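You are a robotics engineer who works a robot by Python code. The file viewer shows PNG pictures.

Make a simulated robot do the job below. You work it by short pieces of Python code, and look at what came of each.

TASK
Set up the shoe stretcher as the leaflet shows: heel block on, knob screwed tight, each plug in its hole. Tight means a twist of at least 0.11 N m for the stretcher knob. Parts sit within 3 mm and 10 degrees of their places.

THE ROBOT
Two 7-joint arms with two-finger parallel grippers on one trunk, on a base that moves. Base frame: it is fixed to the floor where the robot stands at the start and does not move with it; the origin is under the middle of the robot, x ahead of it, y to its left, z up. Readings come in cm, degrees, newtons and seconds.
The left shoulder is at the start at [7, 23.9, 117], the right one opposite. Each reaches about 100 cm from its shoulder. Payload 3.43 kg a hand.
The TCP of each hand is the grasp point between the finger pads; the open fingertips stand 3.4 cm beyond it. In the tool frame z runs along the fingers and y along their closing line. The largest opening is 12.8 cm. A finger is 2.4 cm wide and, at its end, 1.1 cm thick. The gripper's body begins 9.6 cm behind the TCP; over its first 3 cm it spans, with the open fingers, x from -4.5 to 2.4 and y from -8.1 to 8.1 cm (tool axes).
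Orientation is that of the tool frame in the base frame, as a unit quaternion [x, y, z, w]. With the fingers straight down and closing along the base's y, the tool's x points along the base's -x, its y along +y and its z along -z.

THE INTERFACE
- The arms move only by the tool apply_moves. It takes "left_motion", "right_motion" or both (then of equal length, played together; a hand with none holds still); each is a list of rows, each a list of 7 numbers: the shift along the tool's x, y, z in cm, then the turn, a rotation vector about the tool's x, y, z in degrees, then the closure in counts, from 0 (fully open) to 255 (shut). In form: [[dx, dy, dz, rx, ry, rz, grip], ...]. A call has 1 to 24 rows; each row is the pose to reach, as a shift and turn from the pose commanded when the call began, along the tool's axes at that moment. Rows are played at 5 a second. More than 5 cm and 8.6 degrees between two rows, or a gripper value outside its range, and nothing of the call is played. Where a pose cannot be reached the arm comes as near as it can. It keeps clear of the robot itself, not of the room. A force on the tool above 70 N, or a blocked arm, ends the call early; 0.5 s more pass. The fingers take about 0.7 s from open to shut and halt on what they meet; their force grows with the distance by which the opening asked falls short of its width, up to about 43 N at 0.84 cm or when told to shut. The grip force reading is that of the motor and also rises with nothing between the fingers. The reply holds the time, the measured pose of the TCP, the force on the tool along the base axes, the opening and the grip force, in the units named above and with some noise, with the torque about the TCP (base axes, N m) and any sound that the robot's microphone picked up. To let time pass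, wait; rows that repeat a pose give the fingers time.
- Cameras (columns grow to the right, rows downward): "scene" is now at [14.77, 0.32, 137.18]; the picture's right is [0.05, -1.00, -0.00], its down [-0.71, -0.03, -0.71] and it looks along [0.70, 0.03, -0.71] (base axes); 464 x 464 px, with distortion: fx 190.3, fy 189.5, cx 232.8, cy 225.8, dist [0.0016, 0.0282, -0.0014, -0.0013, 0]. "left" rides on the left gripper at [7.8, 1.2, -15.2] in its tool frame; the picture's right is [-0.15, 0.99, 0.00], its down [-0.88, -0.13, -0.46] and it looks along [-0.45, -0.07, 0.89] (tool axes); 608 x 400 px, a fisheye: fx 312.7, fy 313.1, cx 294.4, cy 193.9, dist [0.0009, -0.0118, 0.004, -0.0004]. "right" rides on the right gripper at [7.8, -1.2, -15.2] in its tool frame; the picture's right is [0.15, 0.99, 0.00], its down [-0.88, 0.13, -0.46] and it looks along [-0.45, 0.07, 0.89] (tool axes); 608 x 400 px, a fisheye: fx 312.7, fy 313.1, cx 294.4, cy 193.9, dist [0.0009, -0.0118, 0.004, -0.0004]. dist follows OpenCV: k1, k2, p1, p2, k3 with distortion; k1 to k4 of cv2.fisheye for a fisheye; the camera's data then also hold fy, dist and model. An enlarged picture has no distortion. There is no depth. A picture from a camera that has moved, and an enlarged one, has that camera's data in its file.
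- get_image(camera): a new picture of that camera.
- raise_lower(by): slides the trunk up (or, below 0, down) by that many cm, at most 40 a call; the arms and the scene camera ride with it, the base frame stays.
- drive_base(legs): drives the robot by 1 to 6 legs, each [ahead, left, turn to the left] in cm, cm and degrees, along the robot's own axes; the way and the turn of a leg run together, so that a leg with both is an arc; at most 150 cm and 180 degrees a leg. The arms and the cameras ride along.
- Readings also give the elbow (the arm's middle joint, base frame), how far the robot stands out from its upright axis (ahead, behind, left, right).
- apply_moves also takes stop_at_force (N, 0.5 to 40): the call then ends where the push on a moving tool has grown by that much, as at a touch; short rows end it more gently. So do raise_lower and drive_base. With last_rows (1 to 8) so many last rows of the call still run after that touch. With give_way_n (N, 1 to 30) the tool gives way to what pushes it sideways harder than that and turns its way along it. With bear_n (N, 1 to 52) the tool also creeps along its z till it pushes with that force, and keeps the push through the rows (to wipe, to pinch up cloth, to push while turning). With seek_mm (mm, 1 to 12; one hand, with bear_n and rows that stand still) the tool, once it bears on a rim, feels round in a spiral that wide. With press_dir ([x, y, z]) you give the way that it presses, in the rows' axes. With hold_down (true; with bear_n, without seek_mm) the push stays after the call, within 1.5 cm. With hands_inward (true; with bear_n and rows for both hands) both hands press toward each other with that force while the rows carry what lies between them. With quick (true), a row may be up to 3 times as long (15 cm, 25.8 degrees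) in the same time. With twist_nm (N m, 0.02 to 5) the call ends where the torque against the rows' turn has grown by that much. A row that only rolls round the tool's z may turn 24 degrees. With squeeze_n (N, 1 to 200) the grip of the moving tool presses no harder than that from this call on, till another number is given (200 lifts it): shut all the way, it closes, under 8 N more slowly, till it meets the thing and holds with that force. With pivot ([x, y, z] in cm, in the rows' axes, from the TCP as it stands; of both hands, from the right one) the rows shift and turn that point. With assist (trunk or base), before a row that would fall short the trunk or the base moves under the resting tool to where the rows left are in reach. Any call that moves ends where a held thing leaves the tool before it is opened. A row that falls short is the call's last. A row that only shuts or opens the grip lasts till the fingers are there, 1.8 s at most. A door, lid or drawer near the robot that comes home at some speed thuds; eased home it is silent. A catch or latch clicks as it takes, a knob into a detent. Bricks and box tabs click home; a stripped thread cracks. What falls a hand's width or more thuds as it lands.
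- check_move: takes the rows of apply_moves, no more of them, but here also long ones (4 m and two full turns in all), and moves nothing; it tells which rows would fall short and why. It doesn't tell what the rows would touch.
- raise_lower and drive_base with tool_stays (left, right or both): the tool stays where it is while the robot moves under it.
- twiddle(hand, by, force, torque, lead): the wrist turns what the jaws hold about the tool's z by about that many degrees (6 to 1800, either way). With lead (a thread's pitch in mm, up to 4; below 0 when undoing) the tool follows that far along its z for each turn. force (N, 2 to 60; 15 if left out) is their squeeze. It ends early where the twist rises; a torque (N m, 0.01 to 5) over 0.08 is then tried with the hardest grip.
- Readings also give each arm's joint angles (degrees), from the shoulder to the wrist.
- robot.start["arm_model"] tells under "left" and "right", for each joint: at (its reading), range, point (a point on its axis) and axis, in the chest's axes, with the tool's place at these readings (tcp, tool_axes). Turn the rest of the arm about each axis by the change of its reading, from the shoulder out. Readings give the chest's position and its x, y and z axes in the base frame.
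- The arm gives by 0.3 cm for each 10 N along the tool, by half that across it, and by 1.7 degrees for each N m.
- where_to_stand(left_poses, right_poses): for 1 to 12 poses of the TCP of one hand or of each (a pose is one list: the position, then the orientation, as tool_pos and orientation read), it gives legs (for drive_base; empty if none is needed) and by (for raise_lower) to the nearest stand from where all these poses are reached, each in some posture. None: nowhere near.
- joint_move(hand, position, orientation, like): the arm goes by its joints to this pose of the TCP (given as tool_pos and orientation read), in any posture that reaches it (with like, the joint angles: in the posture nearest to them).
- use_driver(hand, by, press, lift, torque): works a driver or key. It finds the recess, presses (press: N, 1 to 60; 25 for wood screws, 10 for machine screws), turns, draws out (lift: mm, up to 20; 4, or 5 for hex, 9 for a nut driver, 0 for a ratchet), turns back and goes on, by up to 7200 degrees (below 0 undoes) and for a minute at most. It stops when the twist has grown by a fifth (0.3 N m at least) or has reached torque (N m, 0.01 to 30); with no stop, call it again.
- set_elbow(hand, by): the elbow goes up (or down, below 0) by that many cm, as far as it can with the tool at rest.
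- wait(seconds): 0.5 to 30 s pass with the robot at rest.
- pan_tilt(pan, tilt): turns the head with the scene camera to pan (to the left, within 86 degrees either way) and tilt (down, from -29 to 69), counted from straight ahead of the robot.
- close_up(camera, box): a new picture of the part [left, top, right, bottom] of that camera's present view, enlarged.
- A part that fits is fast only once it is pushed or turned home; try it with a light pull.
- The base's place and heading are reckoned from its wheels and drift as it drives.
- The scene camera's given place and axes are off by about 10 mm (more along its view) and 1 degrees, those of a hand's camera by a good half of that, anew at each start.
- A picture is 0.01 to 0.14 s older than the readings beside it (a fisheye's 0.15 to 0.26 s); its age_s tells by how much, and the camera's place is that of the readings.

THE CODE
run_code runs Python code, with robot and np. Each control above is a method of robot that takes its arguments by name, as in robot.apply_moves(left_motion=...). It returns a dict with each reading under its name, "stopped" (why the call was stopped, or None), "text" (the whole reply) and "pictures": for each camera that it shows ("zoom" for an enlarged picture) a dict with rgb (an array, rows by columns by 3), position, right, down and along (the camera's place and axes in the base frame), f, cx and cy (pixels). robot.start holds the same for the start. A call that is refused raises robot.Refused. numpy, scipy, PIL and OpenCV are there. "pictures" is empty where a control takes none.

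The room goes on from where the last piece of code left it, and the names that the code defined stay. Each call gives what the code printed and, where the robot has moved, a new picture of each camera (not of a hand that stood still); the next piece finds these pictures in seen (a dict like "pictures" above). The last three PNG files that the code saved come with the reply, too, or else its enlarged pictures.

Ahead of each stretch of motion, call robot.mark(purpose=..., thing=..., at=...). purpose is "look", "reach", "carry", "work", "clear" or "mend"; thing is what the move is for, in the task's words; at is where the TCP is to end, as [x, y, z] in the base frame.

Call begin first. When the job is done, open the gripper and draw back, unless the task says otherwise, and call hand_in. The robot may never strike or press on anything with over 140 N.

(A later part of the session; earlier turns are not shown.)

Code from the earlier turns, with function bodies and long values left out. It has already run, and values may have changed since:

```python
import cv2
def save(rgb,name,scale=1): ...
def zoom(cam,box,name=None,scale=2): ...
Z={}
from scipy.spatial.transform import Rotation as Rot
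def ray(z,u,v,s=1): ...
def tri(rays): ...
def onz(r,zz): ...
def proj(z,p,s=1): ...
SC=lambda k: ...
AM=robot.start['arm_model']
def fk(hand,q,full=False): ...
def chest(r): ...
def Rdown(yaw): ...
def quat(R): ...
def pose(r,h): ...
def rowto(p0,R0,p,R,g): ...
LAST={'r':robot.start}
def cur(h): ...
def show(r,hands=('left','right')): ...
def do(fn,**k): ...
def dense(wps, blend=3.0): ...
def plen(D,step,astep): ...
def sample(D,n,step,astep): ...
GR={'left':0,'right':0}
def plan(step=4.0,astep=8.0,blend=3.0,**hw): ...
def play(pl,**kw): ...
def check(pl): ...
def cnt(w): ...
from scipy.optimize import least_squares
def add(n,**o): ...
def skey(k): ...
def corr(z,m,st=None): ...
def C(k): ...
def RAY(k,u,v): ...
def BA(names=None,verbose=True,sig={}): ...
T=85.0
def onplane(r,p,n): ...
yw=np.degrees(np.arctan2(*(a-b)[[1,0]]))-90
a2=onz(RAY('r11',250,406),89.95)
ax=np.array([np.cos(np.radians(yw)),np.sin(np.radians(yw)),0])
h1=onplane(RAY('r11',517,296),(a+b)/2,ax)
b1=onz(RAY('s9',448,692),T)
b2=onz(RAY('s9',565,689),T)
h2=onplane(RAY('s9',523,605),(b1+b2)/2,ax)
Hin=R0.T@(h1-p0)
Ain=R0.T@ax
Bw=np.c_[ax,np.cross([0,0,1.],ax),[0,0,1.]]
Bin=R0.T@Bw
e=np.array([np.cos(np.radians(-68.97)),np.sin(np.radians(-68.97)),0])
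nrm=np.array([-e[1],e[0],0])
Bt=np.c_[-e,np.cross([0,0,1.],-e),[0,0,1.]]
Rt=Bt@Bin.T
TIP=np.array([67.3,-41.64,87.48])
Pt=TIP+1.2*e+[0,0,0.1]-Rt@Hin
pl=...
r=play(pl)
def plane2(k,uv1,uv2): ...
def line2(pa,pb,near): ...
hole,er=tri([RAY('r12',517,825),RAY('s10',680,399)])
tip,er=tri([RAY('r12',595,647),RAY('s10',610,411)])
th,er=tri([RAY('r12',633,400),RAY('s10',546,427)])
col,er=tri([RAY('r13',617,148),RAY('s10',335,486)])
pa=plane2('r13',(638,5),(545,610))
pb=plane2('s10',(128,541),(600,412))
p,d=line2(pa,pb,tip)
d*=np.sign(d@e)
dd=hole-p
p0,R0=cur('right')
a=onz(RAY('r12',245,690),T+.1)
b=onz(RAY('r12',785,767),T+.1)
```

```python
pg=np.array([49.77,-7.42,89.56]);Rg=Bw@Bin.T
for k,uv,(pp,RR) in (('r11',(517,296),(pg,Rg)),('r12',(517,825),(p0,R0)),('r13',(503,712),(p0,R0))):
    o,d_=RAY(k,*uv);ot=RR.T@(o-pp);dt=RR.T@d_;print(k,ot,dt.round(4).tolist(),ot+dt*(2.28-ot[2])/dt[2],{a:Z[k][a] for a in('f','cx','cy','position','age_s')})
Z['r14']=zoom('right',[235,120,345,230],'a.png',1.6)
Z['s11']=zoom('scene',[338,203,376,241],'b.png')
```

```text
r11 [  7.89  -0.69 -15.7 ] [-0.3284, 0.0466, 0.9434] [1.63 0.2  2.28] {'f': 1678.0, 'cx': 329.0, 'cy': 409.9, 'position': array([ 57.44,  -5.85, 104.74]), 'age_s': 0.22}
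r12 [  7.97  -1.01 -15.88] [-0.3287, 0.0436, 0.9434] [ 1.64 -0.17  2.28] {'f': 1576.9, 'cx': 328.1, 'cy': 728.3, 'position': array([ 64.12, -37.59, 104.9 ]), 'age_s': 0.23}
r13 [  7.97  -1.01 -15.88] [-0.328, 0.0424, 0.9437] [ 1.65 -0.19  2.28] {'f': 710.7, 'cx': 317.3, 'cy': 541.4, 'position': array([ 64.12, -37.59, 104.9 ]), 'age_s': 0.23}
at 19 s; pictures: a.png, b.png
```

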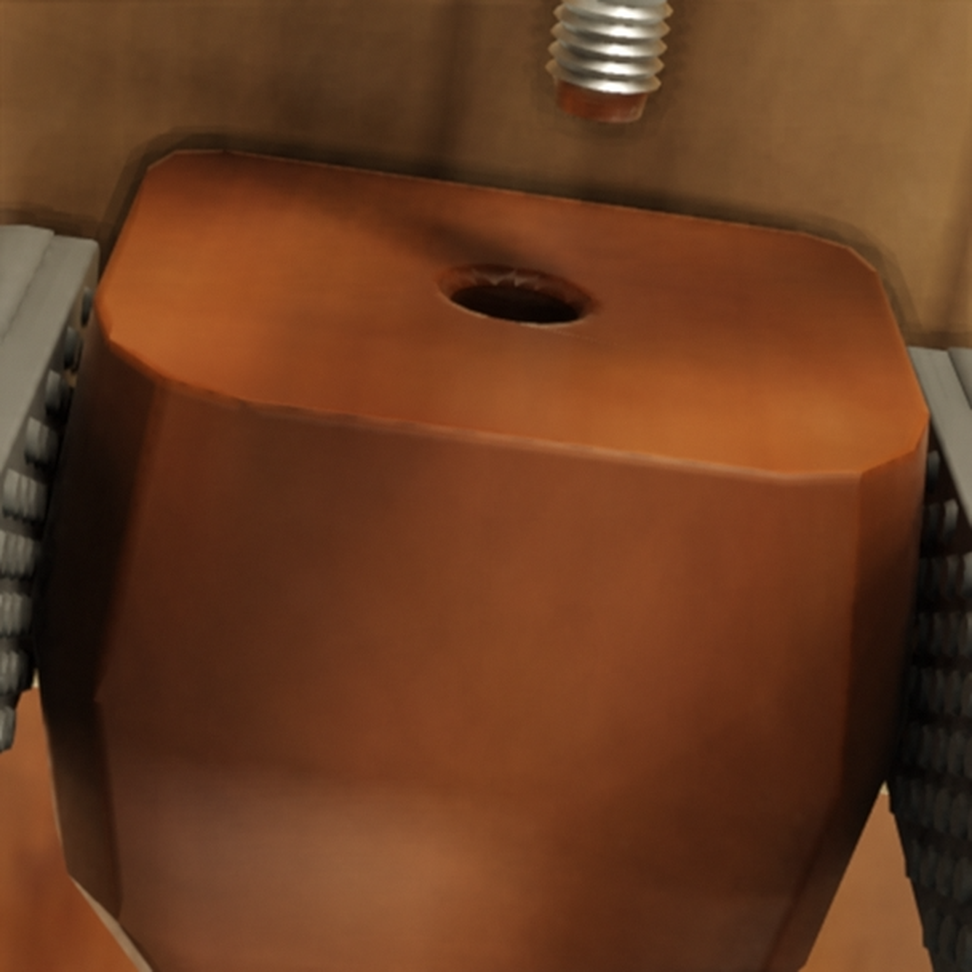

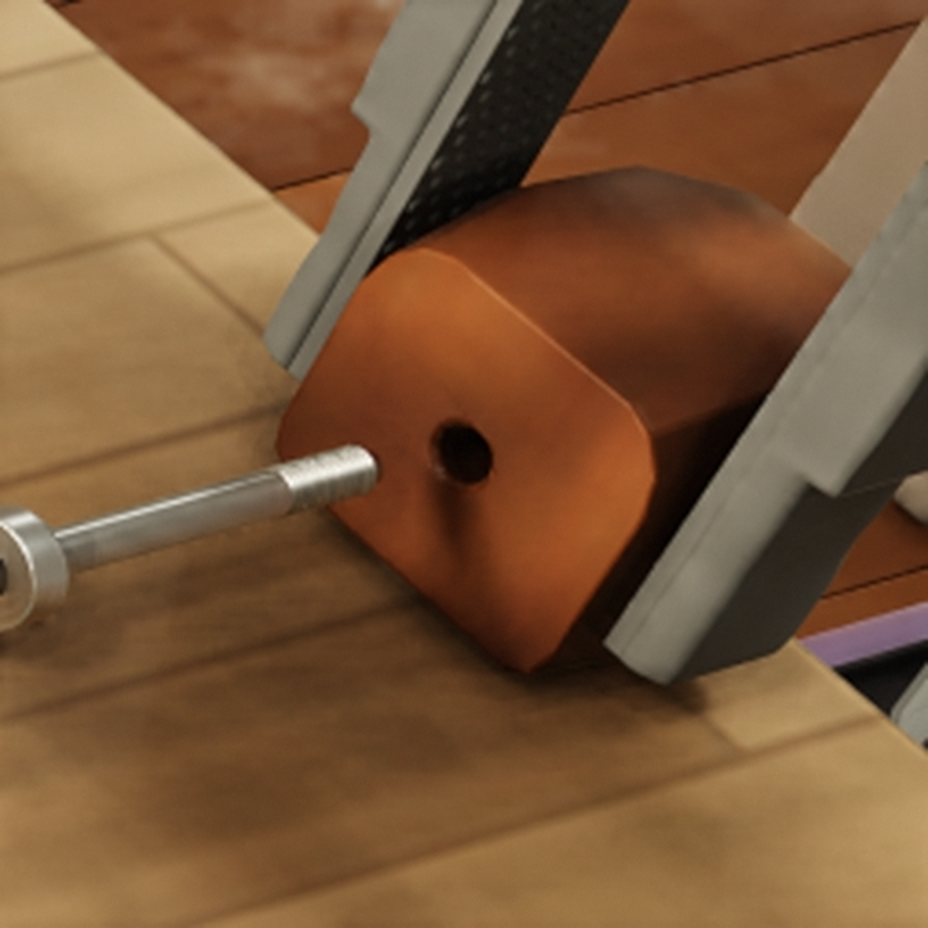

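```python
def mountRt(h):
    s=1 if h=='right' else -1
    al=np.array([-0.4498,0.0665*s,0.8906]);ri=np.array([0.1466*s,0.9892,0]);ri/=np.linalg.norm(ri);al-=ri*(al@ri);al/=np.linalg.norm(al)
    return np.array([7.8,-1.156*s,-15.2]),np.c_[ri,np.cross(al,ri),al]
def toolfrom(z,h):
    B=np.c_[z['right'],z['down'],z['along']];U,_,Vt=np.linalg.svd(B);B=U@Vt
    t,M=mountRt(h);R=B@M.T;return np.array(z['position'])-R@t,R
def cur(h): return toolfrom(robot.get_image(camera=h)['pictures'][h],h)
for k in ('r1','r3','r7','r8','r10','r11','r12'):
    p,R=toolfrom(Z[k],'right');print(k,p,R[:,0].round(4).tolist(),R[:,2].round(4).tolist())
print('left',cur('left')[0],toolfrom(Z['l1'],'left')[0])
for nm,a,b in (('bottom',((222,150),(806,234)),((340,515),(490,648))),('top',((250,404),(770,472)),((470,270),(625,398)))):
    p,d=line2(plane2('r14',*a),plane2('s11',*b),hole);print(nm,p,d)
print(tri([RAY('r14',517,294),RAY('s11',461,453)]))
print(tri([RAY('r14',860,475),RAY('s11',440,251)]),tri([RAY('r14',158,382),RAY('s11',636,408)]))
print(tri([RAY('r14',97,241),RAY('s11',607,642)]),tri([RAY('r14',908,348),RAY('s11',290,368)]))
im=cv2.resize(Z['s11']['rgb'],None,fx=2,fy=2,interpolation=cv2.INTER_CUBIC)
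def circ(k,im,c,axis,rad,col=(0,255,0)):
    u=np.cross(axis,[0.3,0.2,1.]);u/=np.linalg.norm(u);v=np.cross(axis,u)
    for t in np.linspace(0,2*np.pi,40):
        q=proj(C(k),c+rad*(u*np.cos(t)+v*np.sin(t)),SC(k));cv2.circle(im,tuple(np.round(q).astype(int)),1,col,-1)
circ('s11',im,hole,e,0.58)
o,d_=RAY('r14',517,294);circ('s11',im,onz((o,d_),87.5),e,0.58,(0,0,255))
save(im[300:620,250:620],'a.png',2.5)
```

```text
r1 [ 42.95 -29.88 111.53] [-1.0, 0.0003, -0.0002] [0.0002, -0.0002, -1.0]
r3 [ 57.61  -5.84 100.14] [0.994, 0.1095, -0.0018] [-0.0013, -0.0053, -1.0]
r7 [57.92 -5.84 89.22] [0.9938, 0.1113, -0.003] [-0.0033, 0.0024, -1.0]
r8 [57.88 -5.8  89.25] [0.9937, 0.1117, -0.002] [-0.0022, 0.0022, -1.0]
r10 [49.74 -7.58 89.58] [0.9967, 0.081, -0.0024] [-0.0027, 0.0035, -1.0]
r11 [49.78 -7.59 89.52] [0.9967, 0.0809, 0.0018] [0.0016, 0.0026, -1.0]
r12 [ 67.93 -44.53  89.72] [-0.3634, 0.9316, -0.0034] [-0.0064, -0.0061, -1.0]
left [ 66.39  12.51 116.93] [ 66.31  12.42 116.84]
bottom [ 67.25 -42.93  85.44] [ 0.94  0.35 -0.03]
top [ 67.34 -42.91  90.33] [ 0.93  0.36 -0.01]
(array([ 67.29, -42.88,  87.81]), array([0.01, 0.01]))
(array([ 69.28, -42.22,  90.15]), array([0.08, 0.08])) (array([ 65.29, -43.4 ,  90.65]), array([0.12, 0.12]))
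(array([ 64.6 , -44.46,  86.55]), array([0.02, 0.02])) (array([ 70.29, -42.08,  86.68]), array([0.15, 0.15]))
at 19 s; pictures: a.png
```

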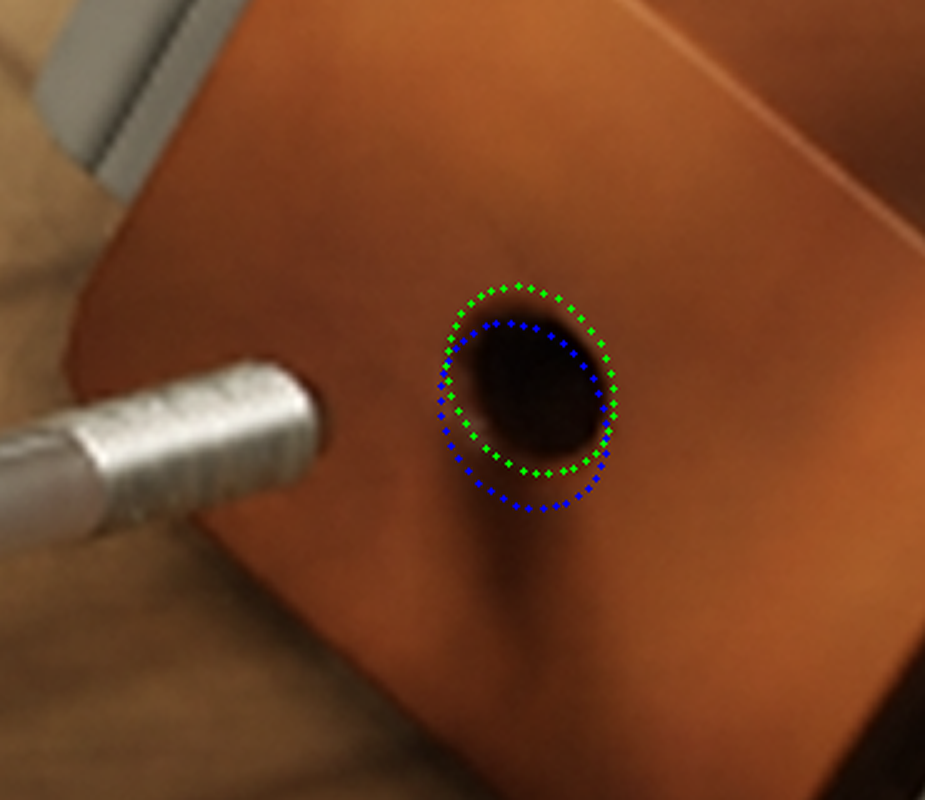

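```python
def rel(h,dws,g=None,**kw):
    p0,R0=cur(h);g=GR[h] if g is None else g
    rows=[[*(R0.T@np.array(d,float)).tolist(),0,0,0,int(g)] for d in dws];GR[h]=g
    return do(robot.apply_moves,**{h+'_motion':rows},**kw)
UP=np.array([0,0,1.])
D=0.38*nrm-0.17*UP-1.0*e
robot.mark(purpose='carry',thing='heel block',at=(cur('right')[0]+D).tolist())
r=rel('right',[D*0.55,D]);show(r,['right']);print(cur('right'))
Z['r15']=zoom('right',[255,100,335,180],'a.png',1.6)
Z['s12']=zoom('scene',[335,203,373,241],'b.png')
```

```text
t 19.8 stopped: None
right p [ 68.1  -43.24  89.51] x [-0.364, 0.931, -0.003] z [-0.006, -0.005, -1.0] F [-0.1, 0.8, -0.5] T [-0.01, -0.01, 0.0] w 5.95 gf 25.5 q [91.3, 51.1, -97.9, 78.2, -88.1, 83.6, -84.5] elb [36.23, -55.51, 117.17]
(array([ 68.12, -43.35,  89.61]), array([[-0.36,  0.93, -0.01],
       [ 0.93,  0.36, -0.  ],
       [-0.  , -0.01, -1.  ]]))
at 20 s; pictures: scene, right, a.png, b.png
```

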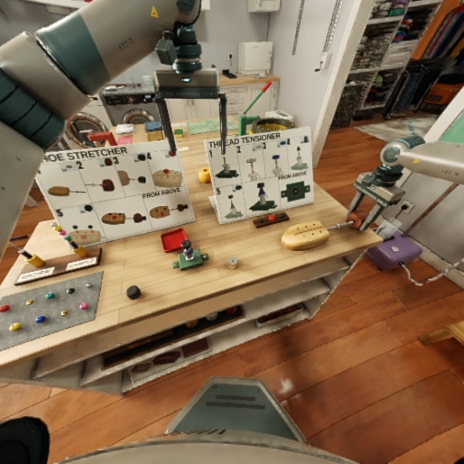

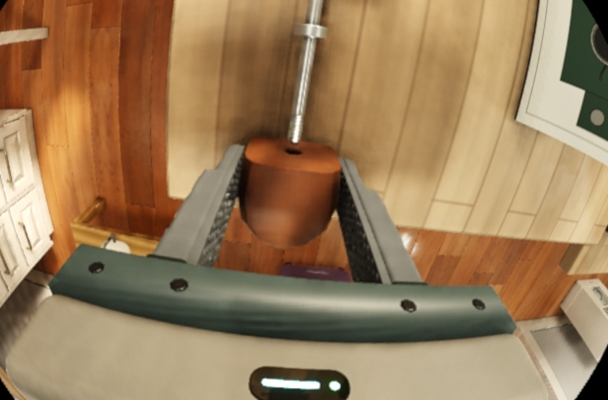

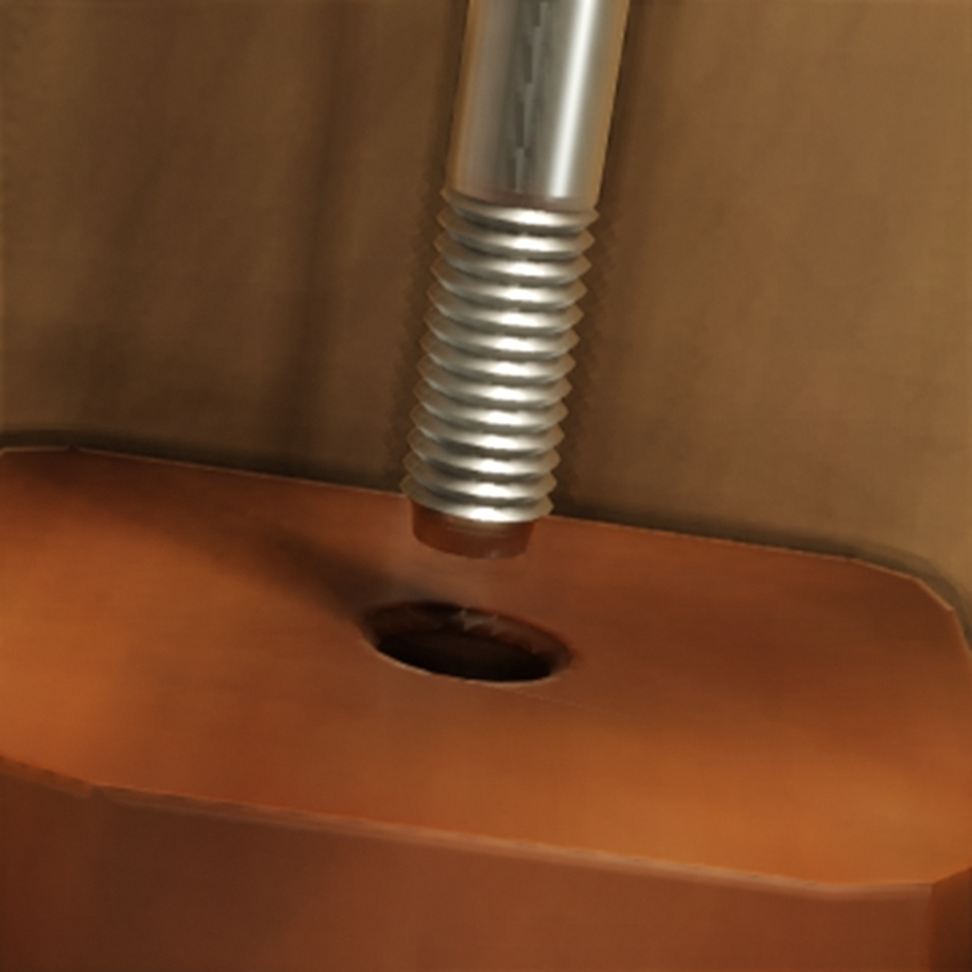

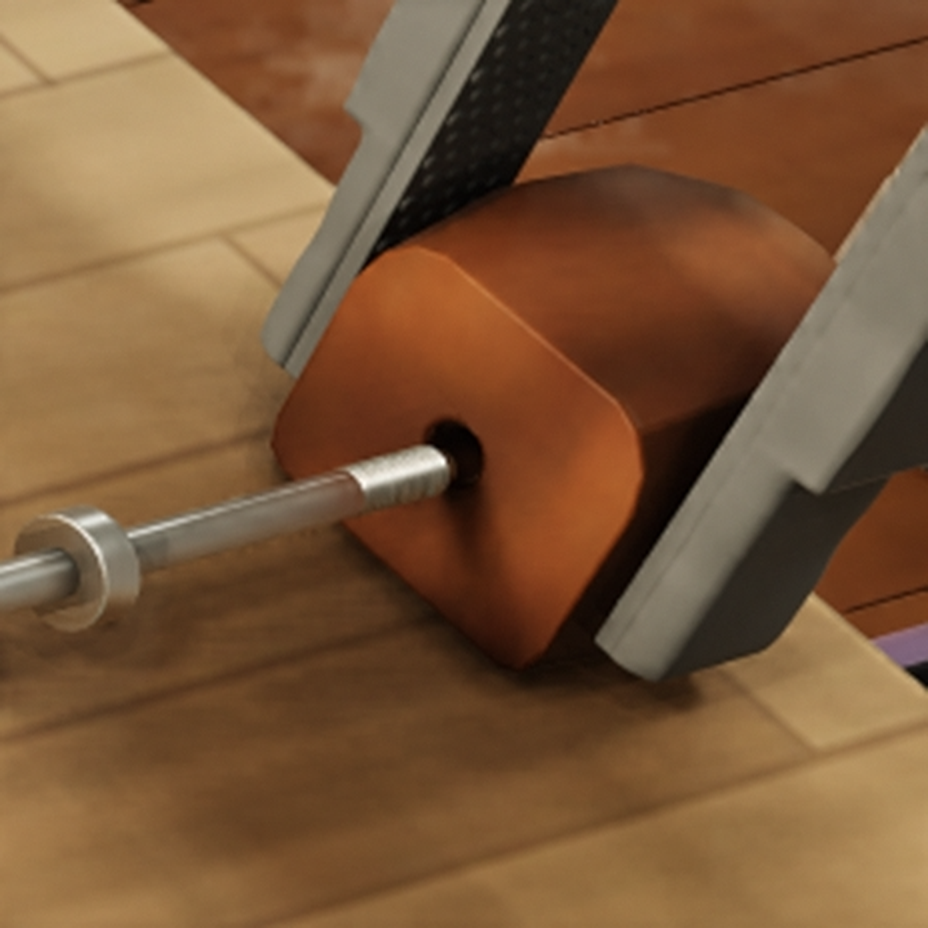

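```python
hole,er=tri([RAY('r15',468,641),RAY('s12',452,452)]);print('hole',hole,er)
p,d=line2(plane2('r15',(548,0),(478,500)),plane2('s12',(135,551),(440,468)),hole);d*=np.sign(d@e)
dd=hole-p;print(p,d,'n',dd@nrm,'z',dd[2])
D0=-0.04*nrm-0.2*UP
robot.mark(purpose='work',thing='heel block',at=(cur('right')[0]+D0-6.2*e).tolist())
r=rel('right',[D0-0.1*e,D0-0.4*e,D0-0.8*e,D0-1.2*e,D0-1.6*e],stop_at_force=4);show(r,['right']);print(cur('right')[0])
Z['r16']=zoom('right',[225,20,385,180],'a.png',1.6)
Z['s13']=zoom('scene',[320,200,370,250],'b.png')
```

```text
hole [ 67.47 -41.76  87.64] [0.04 0.04]
[ 67.46 -41.76  87.29] [ 0.37 -0.93 -0.01] n 0.005957879799490914 z 0.3519372323183063
t 21.1 stopped: stopped in row 4 (right hand): the force on the tool changed by as much as was asked; the commanded pose now lies on the row's line, as far along as the tool got
right p [ 67.95 -42.89  89.49] x [-0.366, 0.931, -0.001] z [-0.004, -0.002, -1.0] F [-0.2, 1.0, 1.5] T [-0.02, -0.02, 0.01] w 5.95 gf 25.6 q [91.1, 51.2, -97.8, 78.7, -88.2, 83.5, -84.1] elb [36.38, -55.35, 117.49]
[ 67.98 -43.08  89.53]
at 21 s; pictures: scene, a.png, b.png
```

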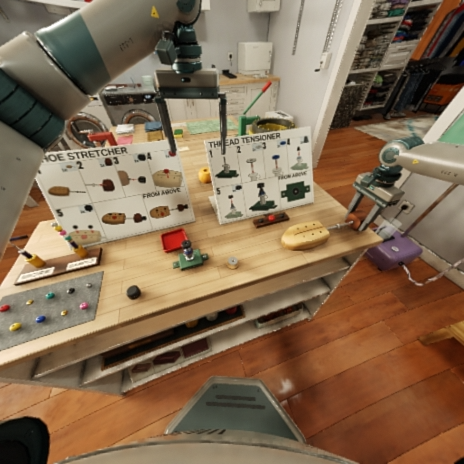

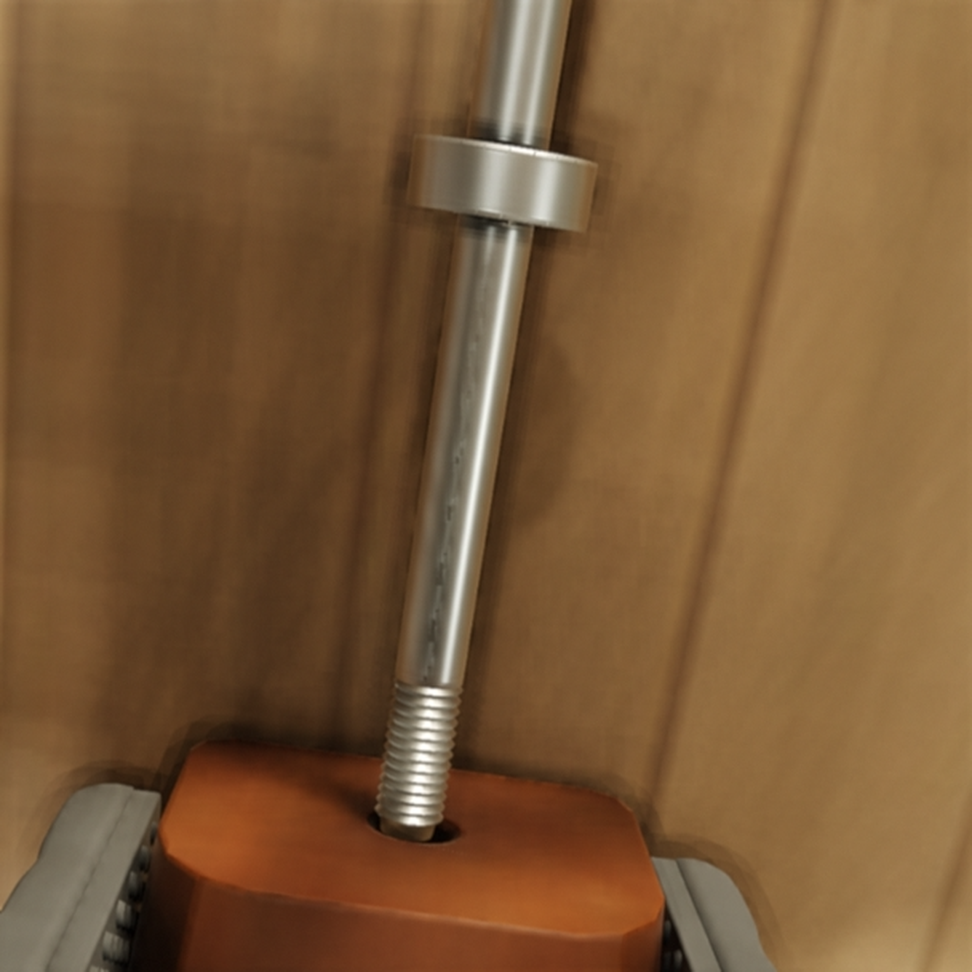

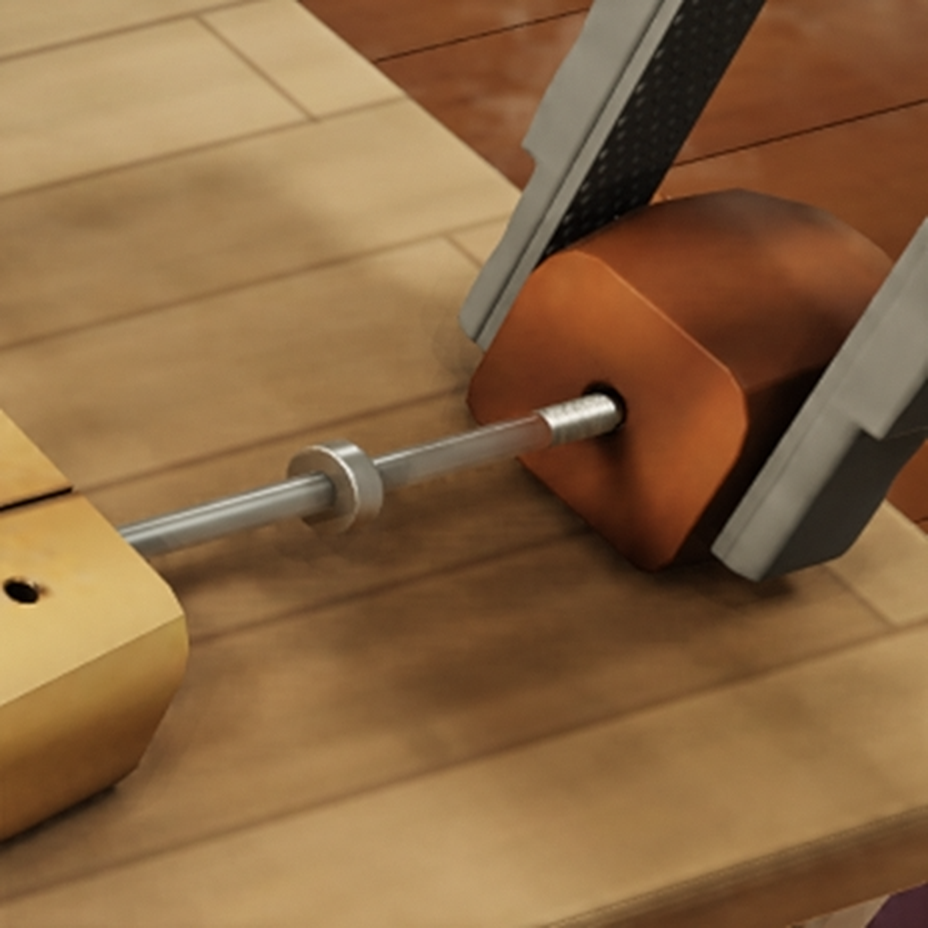

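```python
D0=-0.06*nrm+0.06*UP
r=rel('right',[D0-0.1*e,D0-0.4*e,D0-0.8*e,D0-1.2*e,D0-1.6*e,D0-2.0*e],stop_at_force=5);show(r,['right']);print(cur('right')[0])
Z['r16']=zoom('right',[225,20,385,180],'a.png',1.6)
Z['s13']=zoom('scene',[320,200,370,250],'b.png')
```

```text
t 22.8 stopped: None
right p [ 67.17 -41.08  89.48] x [-0.364, 0.931, -0.002] z [-0.002, -0.003, -1.0] F [0.6, -0.9, 0.1] T [-0.04, -0.08, 0.01] w 5.95 gf 25.8 q [91.2, 51.2, -97.7, 82.3, -88.7, 83.5, -80.4] elb [36.38, -55.07, 117.0]
[ 67.28 -41.17  89.54]
at 23 s; pictures: scene, right, a.png, b.png
```

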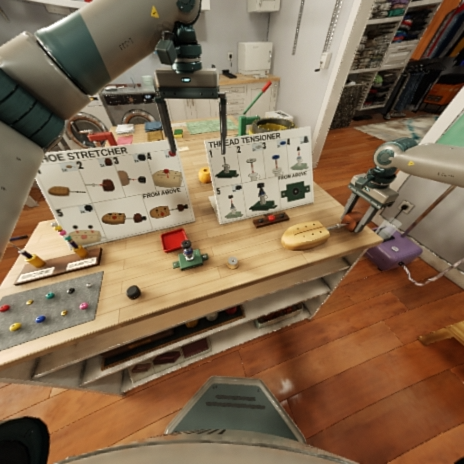

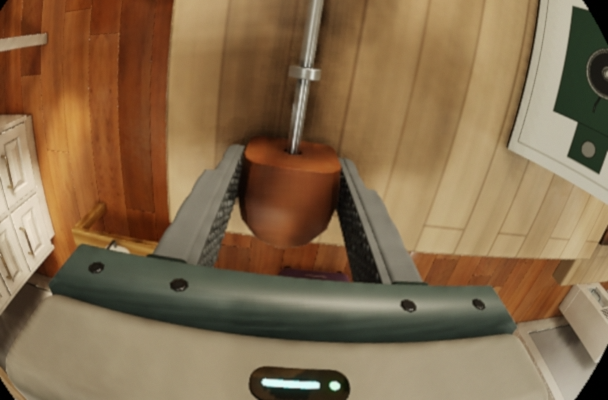

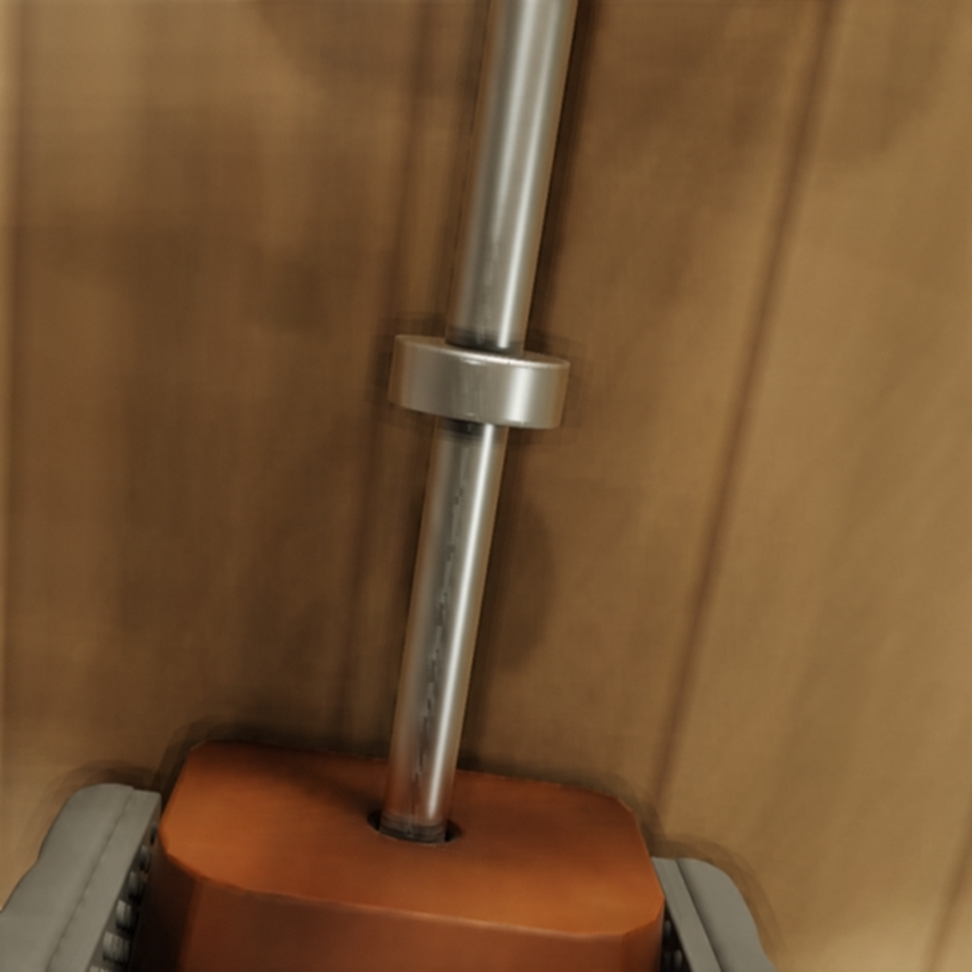

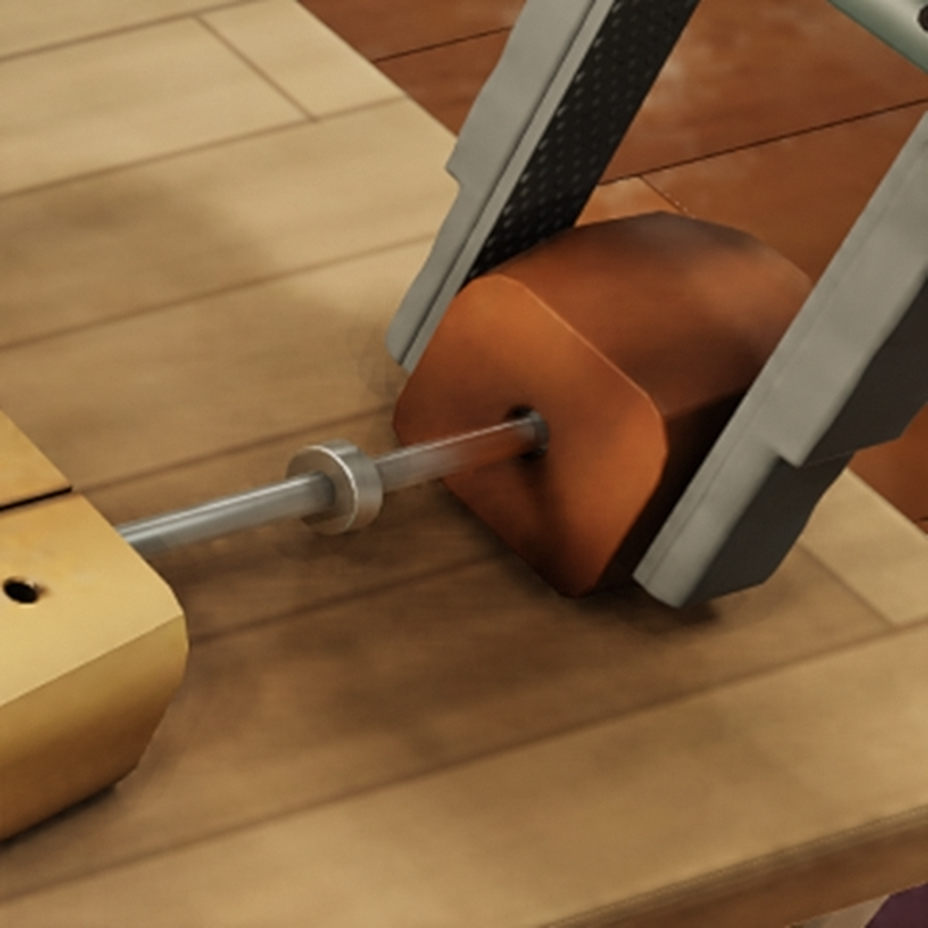

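```python
a=onz(RAY('r16',473,418),87.4);b=onz(RAY('r16',415,825),87.4);gap=(b-a)@e;print(a,b,gap)
ds=np.r_[np.linspace(0.5,gap-0.5,8),gap-0.3,gap-0.1,gap+0.05,gap+0.2]
r=rel('right',[-x*e+0.02*UP for x in ds],stop_at_force=5);show(r,['right']);print(cur('right')[0])
Z['r16']=zoom('right',[225,20,385,180],'a.png',1.6)
Z['s13']=zoom('scene',[320,200,370,250],'b.png')
```

```text
[ 65.07 -35.45  87.4 ] [ 66.69 -39.6   87.4 ] 4.44800096856529
t 25.7 stopped: None
right p [ 65.55 -36.94  89.62] x [-0.364, 0.931, -0.002] z [-0.002, -0.003, -1.0] F [1.4, -2.0, 1.9] T [-0.06, -0.02, -0.01] w 5.95 gf 25.9 q [91.1, 50.4, -97.3, 88.8, -89.5, 83.7, -73.0] elb [36.74, -54.79, 117.14]
[ 65.61 -37.06  89.53]
at 26 s; pictures: scene, right, a.png, b.png
```

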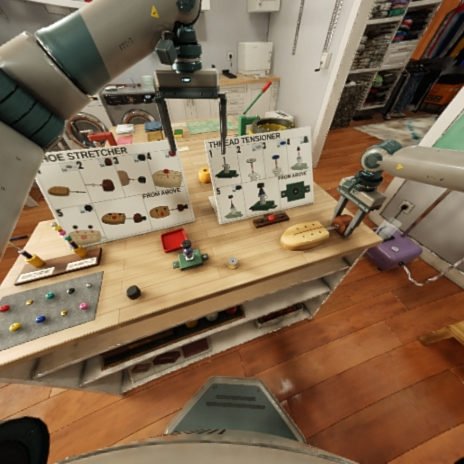

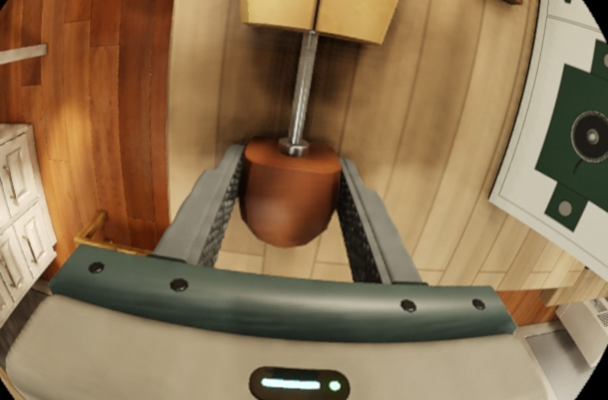

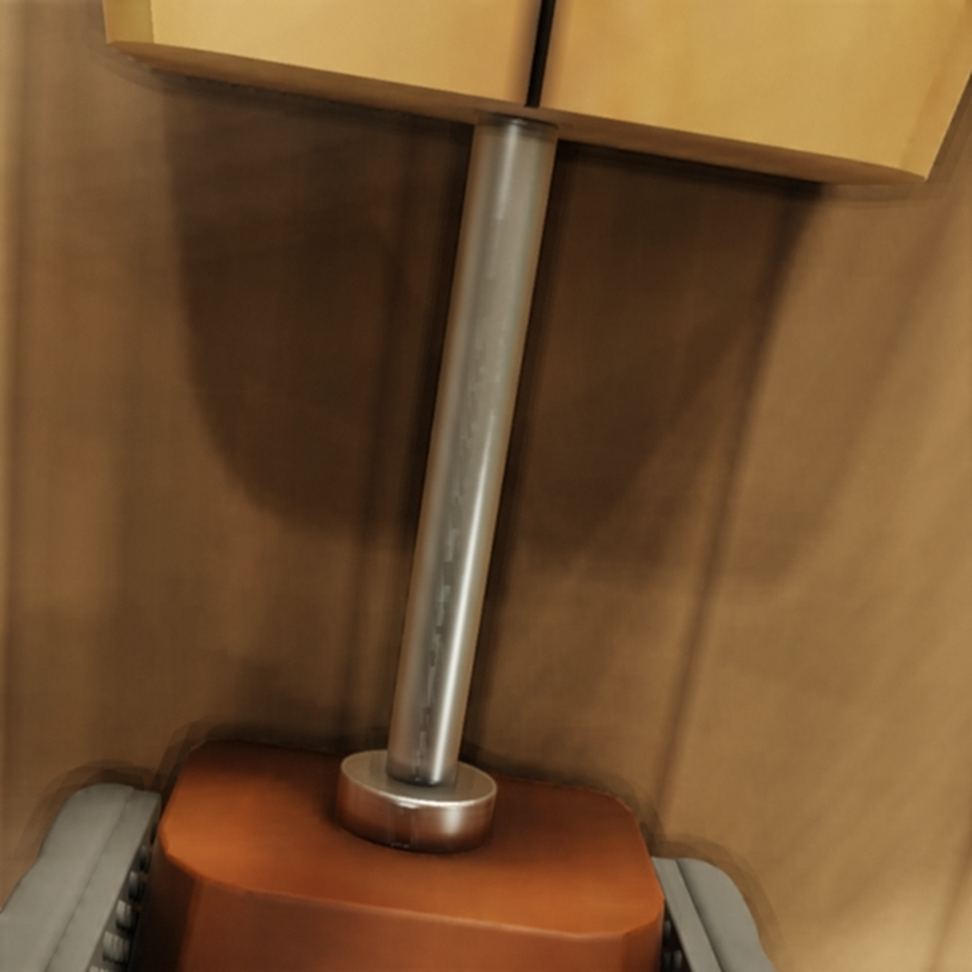

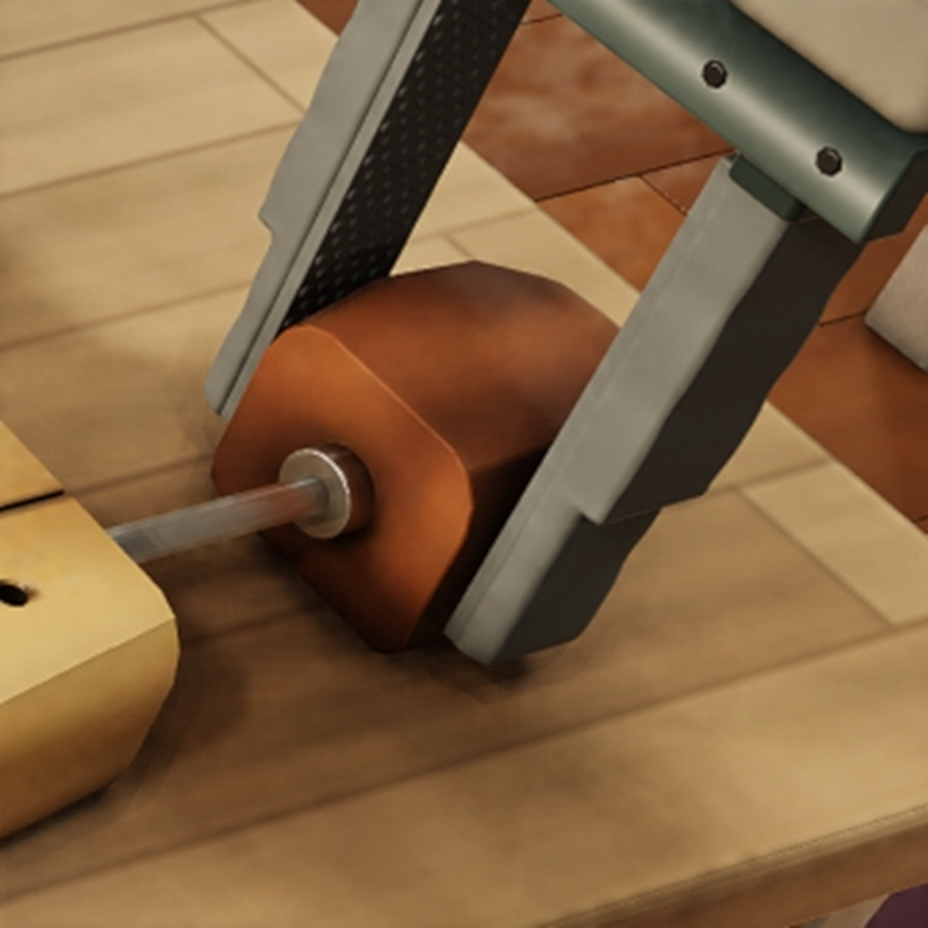

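```python
print('knob',tri([RAY('s4',408,413),RAY('r2',600,542)]))
Z['s14']=zoom('scene',[114,272,154,312],None)
print('knob now',onz(RAY('s14',408,413),87.9))
sc=robot.get_image(camera='scene')['pictures']['scene'];rc=robot.get_image(camera='right')['pictures']['right']
print('rack foot',onz(ray(sc,421,338),0),'purple',onz(ray(sc,385,270),0))
for uv in [(78,240),(105,213),(57,255),(33,130),(0,305),(45,50)]: print(uv,onz(ray(rc,*uv),0),onz(ray(rc,*uv),60))
print('table legs',onz(ray(sc,312,318),0),onz(ray(sc,125,394),0),onz(ray(sc,345,268),40))
print('base',[onz(ray(sc,*uv),25) for uv in [(210,377),(260,377),(305,438),(166,428)]])
Z['r17']=zoom('right',[0,60,200,330],'a.png',1.4)
Z['l4']=zoom('left',[420,0,608,250],'b.png',1.4)
save(Z['s14']['rgb'],'c.png',2)
```

```text
knob (array([37.22, 28.78, 87.93]), array([0.03, 0.03]))
knob now [37.3  28.81 87.9 ]
rack foot [  57.47 -115.08    0.  ] purple [ 105.7  -119.78    0.  ]
(78, 240) [   6.2  -154.41    0.  ] [ 38.02 -83.19  60.  ]
(105, 213) [  18.97 -128.03   -0.  ] [ 43.48 -71.92  60.  ]
(57, 255) [  -7.43 -176.03    0.  ] [ 32.2  -92.41  60.  ]
(33, 130) [ -30.21 -107.78    0.  ] [ 22.48 -63.28  60.  ]
(0, 305) [ -78.08 -296.19    0.  ] [   2.04 -143.71   60.  ]
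(45, 50) [-32.58 -70.59   0.  ] [ 21.47 -47.4   60.  ]
table legs [ 64.43 -51.45   0.  ] [21.88 58.02  0.  ] [ 79.34 -62.63  40.  ]
base [array([27.15, 11.47, 25.  ]), array([ 28.22, -11.56,  25.  ]), array([ 11.87, -27.67,  25.  ]), array([11.66, 26.66, 25.  ])]
at 26 s; pictures: a.png, b.png, c.png
```

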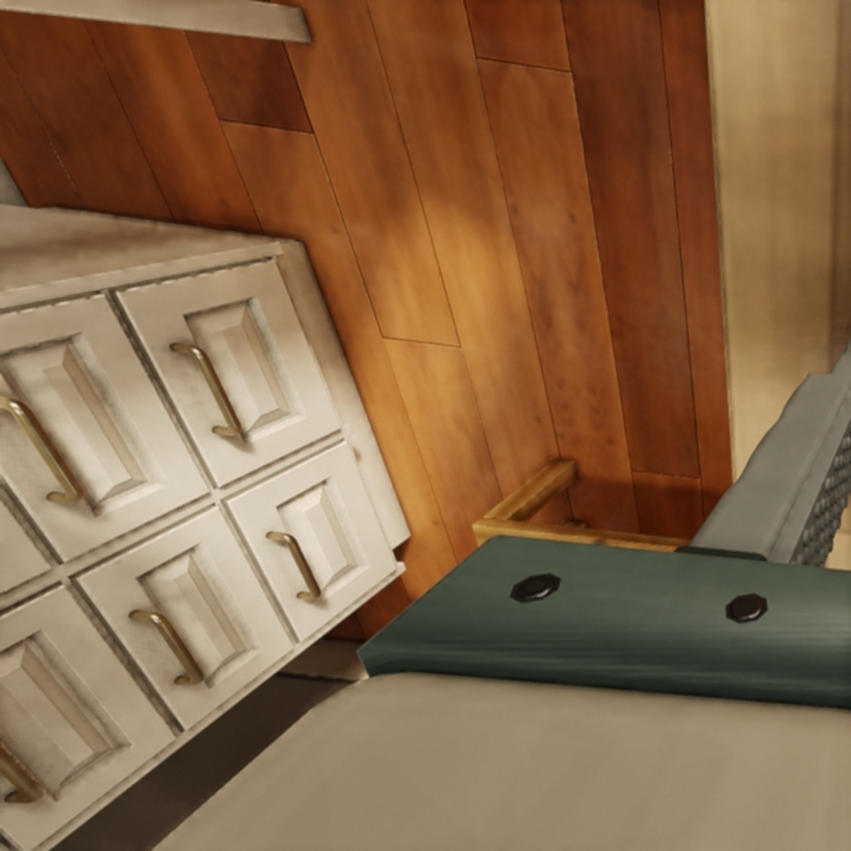

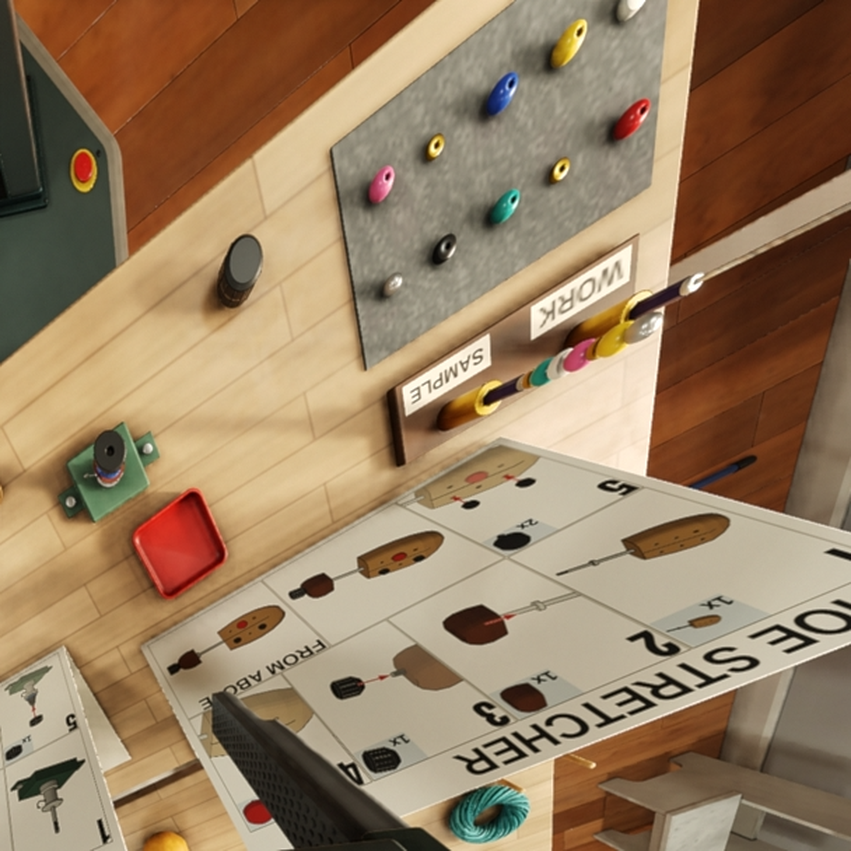

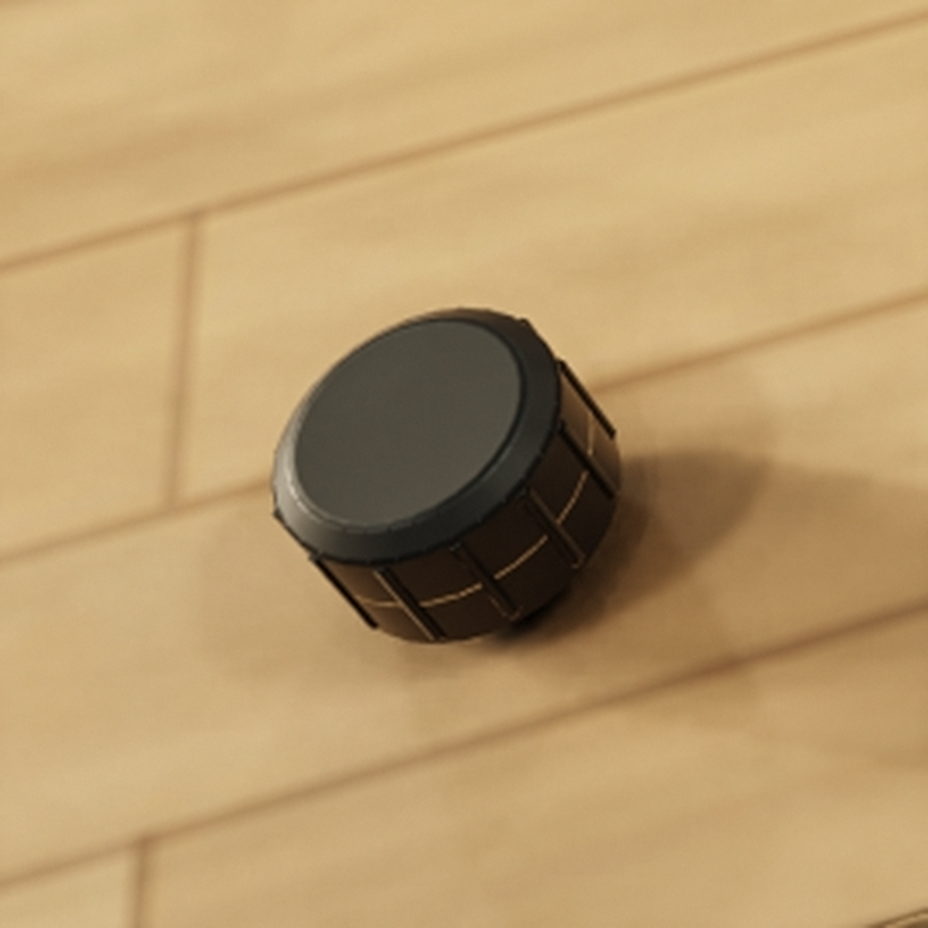

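```python
def ik(hand,p,R,q0,cp,cR,w=0.002,iters=200):
    lo,hi=np.array(AM[hand]['range']).T
    pc=cR.T@(np.array(p)-cp)-[0.6,0,0];Rc=cR.T@R
    def f(q):
        t,Rr=fk(hand,q);return np.r_[t-pc,np.degrees(Rot.from_matrix(Rr@Rc.T).as_rotvec())*0.5,w*(q-q0)]
    s=least_squares(f,np.clip(q0,lo+0.1,hi-0.1),bounds=(lo,hi),max_nfev=iters)
    t,Rr,P,A=fk(hand,s.x,True)
    return s.x,np.linalg.norm(s.fun[:6]),(cR@(P+[0.6,0,0]).T).T+cp
def ne(p): return np.array([np.dot(p,nrm),np.dot(p,e),p[2]])
def W(n_,e_,z_): return n_*nrm+e_*e+z_*UP
Rh=np.c_[UP,np.cross(-e,UP),-e]
rq=np.array(LAST['r']['right_joint angles']);lq=np.array(LAST['r']['left_joint angles'])
cp,cR=chest(LAST['r'])
for z in (101,89.5):
    q,er,P=ik('right',[37.2,28.8,z],Rdown(111),np.array([100,5,-95,100,-85,85,20.]),cp,cR);print('knob',q,er.round(3),'elbow',P[3],'wrist',P[5])
for e0 in (42,48,54):
  for hd in (21,30):
    for dz in (0,-12):
        Rb=Rot.from_euler('z',hd,degrees=True).as_matrix();c=W(1,e0,117+dz)
        s=''
        for ee in (78,73):
            q,er,P=ik('right',W(47.8,ee,87.4),Rh,np.array([60,60,-70,80,-30,90,0.]),c,Rb);s+=f' {q.round()} {er:.2f} elb {ne(P[3]).round()}'
        print(e0,hd,dz,s)
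print(robot.where_to_stand(right_poses=[W(47.8,78,87.4).tolist()+quat(Rh),W(47.8,72.5,87.4).tolist()+quat(Rh)],left_poses=[W(47.8,43,89.3).tolist()+quat(Rdown(-69)),W(47.8,50,89.3).tolist()+quat(Rdown(-69))])['text'])
```

```text
knob [104.09 -23.   -89.95  85.66 -76.67  85.38  -2.86] 0.167 elbow [ 44.7   -4.35 126.44] wrist [ 37.25  28.59 124.61]
knob [ 82.27 -23.   -90.06  86.7  -97.34  92.2   -1.47] 0.282 elbow [ 45.49  -4.35 112.  ] wrist [ 37.29  28.45 113.09]
42 21 0  [  16.   66.  -36.   85.  -20.   81. -109.] 0.00 elb [ 16. 104.  99.] [  12.   61.  -29.   92.  -26.   75. -103.] 0.00 elb [ 16. 103.  96.]
42 21 -12  [  37.   79.  -55.   96.   -6.   75. -107.] 0.00 elb [ 16. 107.  98.] [  8.  56.  -3. 103. -35.  77. -77.] 0.00 elb [ 15. 101.  82.]
42 30 0  [  29.   83.  -72.   89.    4.   78. -133.] 0.00 elb [ 23. 105. 110.] [  26.   82.  -68.   95.    3.   70. -132.] 0.00 elb [ 23. 105. 109.]
42 30 -12  [  55.   93.  -87.  100.    5.   76. -122.] 0.00 elb [ 19. 107. 105.] [  53.   92.  -84.  107.    5.   67. -122.] 0.00 elb [ 20. 107. 104.]
48 21 0  [  12.   60.  -28.   93.  -27.   74. -102.] 0.00 elb [ 16. 108.  95.] [ 11.  56. -26.  98. -33.  68. -96.] 0.00 elb [ 16. 106.  93.]
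48 21 -12  [  8.  56.  -5. 104. -35.  76. -77.] 0.00 elb [ 15. 107.  82.] [ 12.  57. -13. 110. -35.  67. -78.] 0.00 elb [ 16. 108.  83.]
48 30 0  [  26.   81.  -67.   97.    3.   68. -132.] 0.00 elb [ 24. 111. 109.] [ -66.  118.    0.  107.   39.   69. -167.] 2.88 elb [ 37. 105. 122.]
48 30 -12  [  52.   91.  -83.  108.    5.   66. -122.] 0.00 elb [ 20. 112. 104.] [  47.   89.  -77.  114.    5.   57. -121.] 0.00 elb [ 22. 112. 103.]
54 21 0  [ 11.  55. -27.  99. -34.  67. -96.] 0.00 elb [ 16. 112.  92.] [ 12.  51. -28. 103. -39.  62. -92.] 0.00 elb [ 17. 110.  90.]
54 21 -12  [ 13.  57. -15. 111. -35.  65. -78.] 0.00 elb [ 16. 113.  83.] [ 17.  56. -22. 115. -38.  58. -75.] 0.00 elb [ 18. 112.  82.]
54 30 0  [-10.  45.   8. 103. -46.  77. -85.] 0.00 elb [ 14. 107.  87.] [ -8.  46.  -1. 108. -46.  68. -86.] 0.00 elb [ 16. 107.  87.]
54 30 -12  [  46.   88.  -75.  115.    5.   55. -121.] 0.00 elb [ 22. 118. 102.] [ -3.  42.  14. 119. -52.  72. -61.] 0.00 elb [ 18. 105.  74.]
legs: [[22.5, -37.5, 0.0]]
by: 0.0
at 26 s; pictures: scene
```

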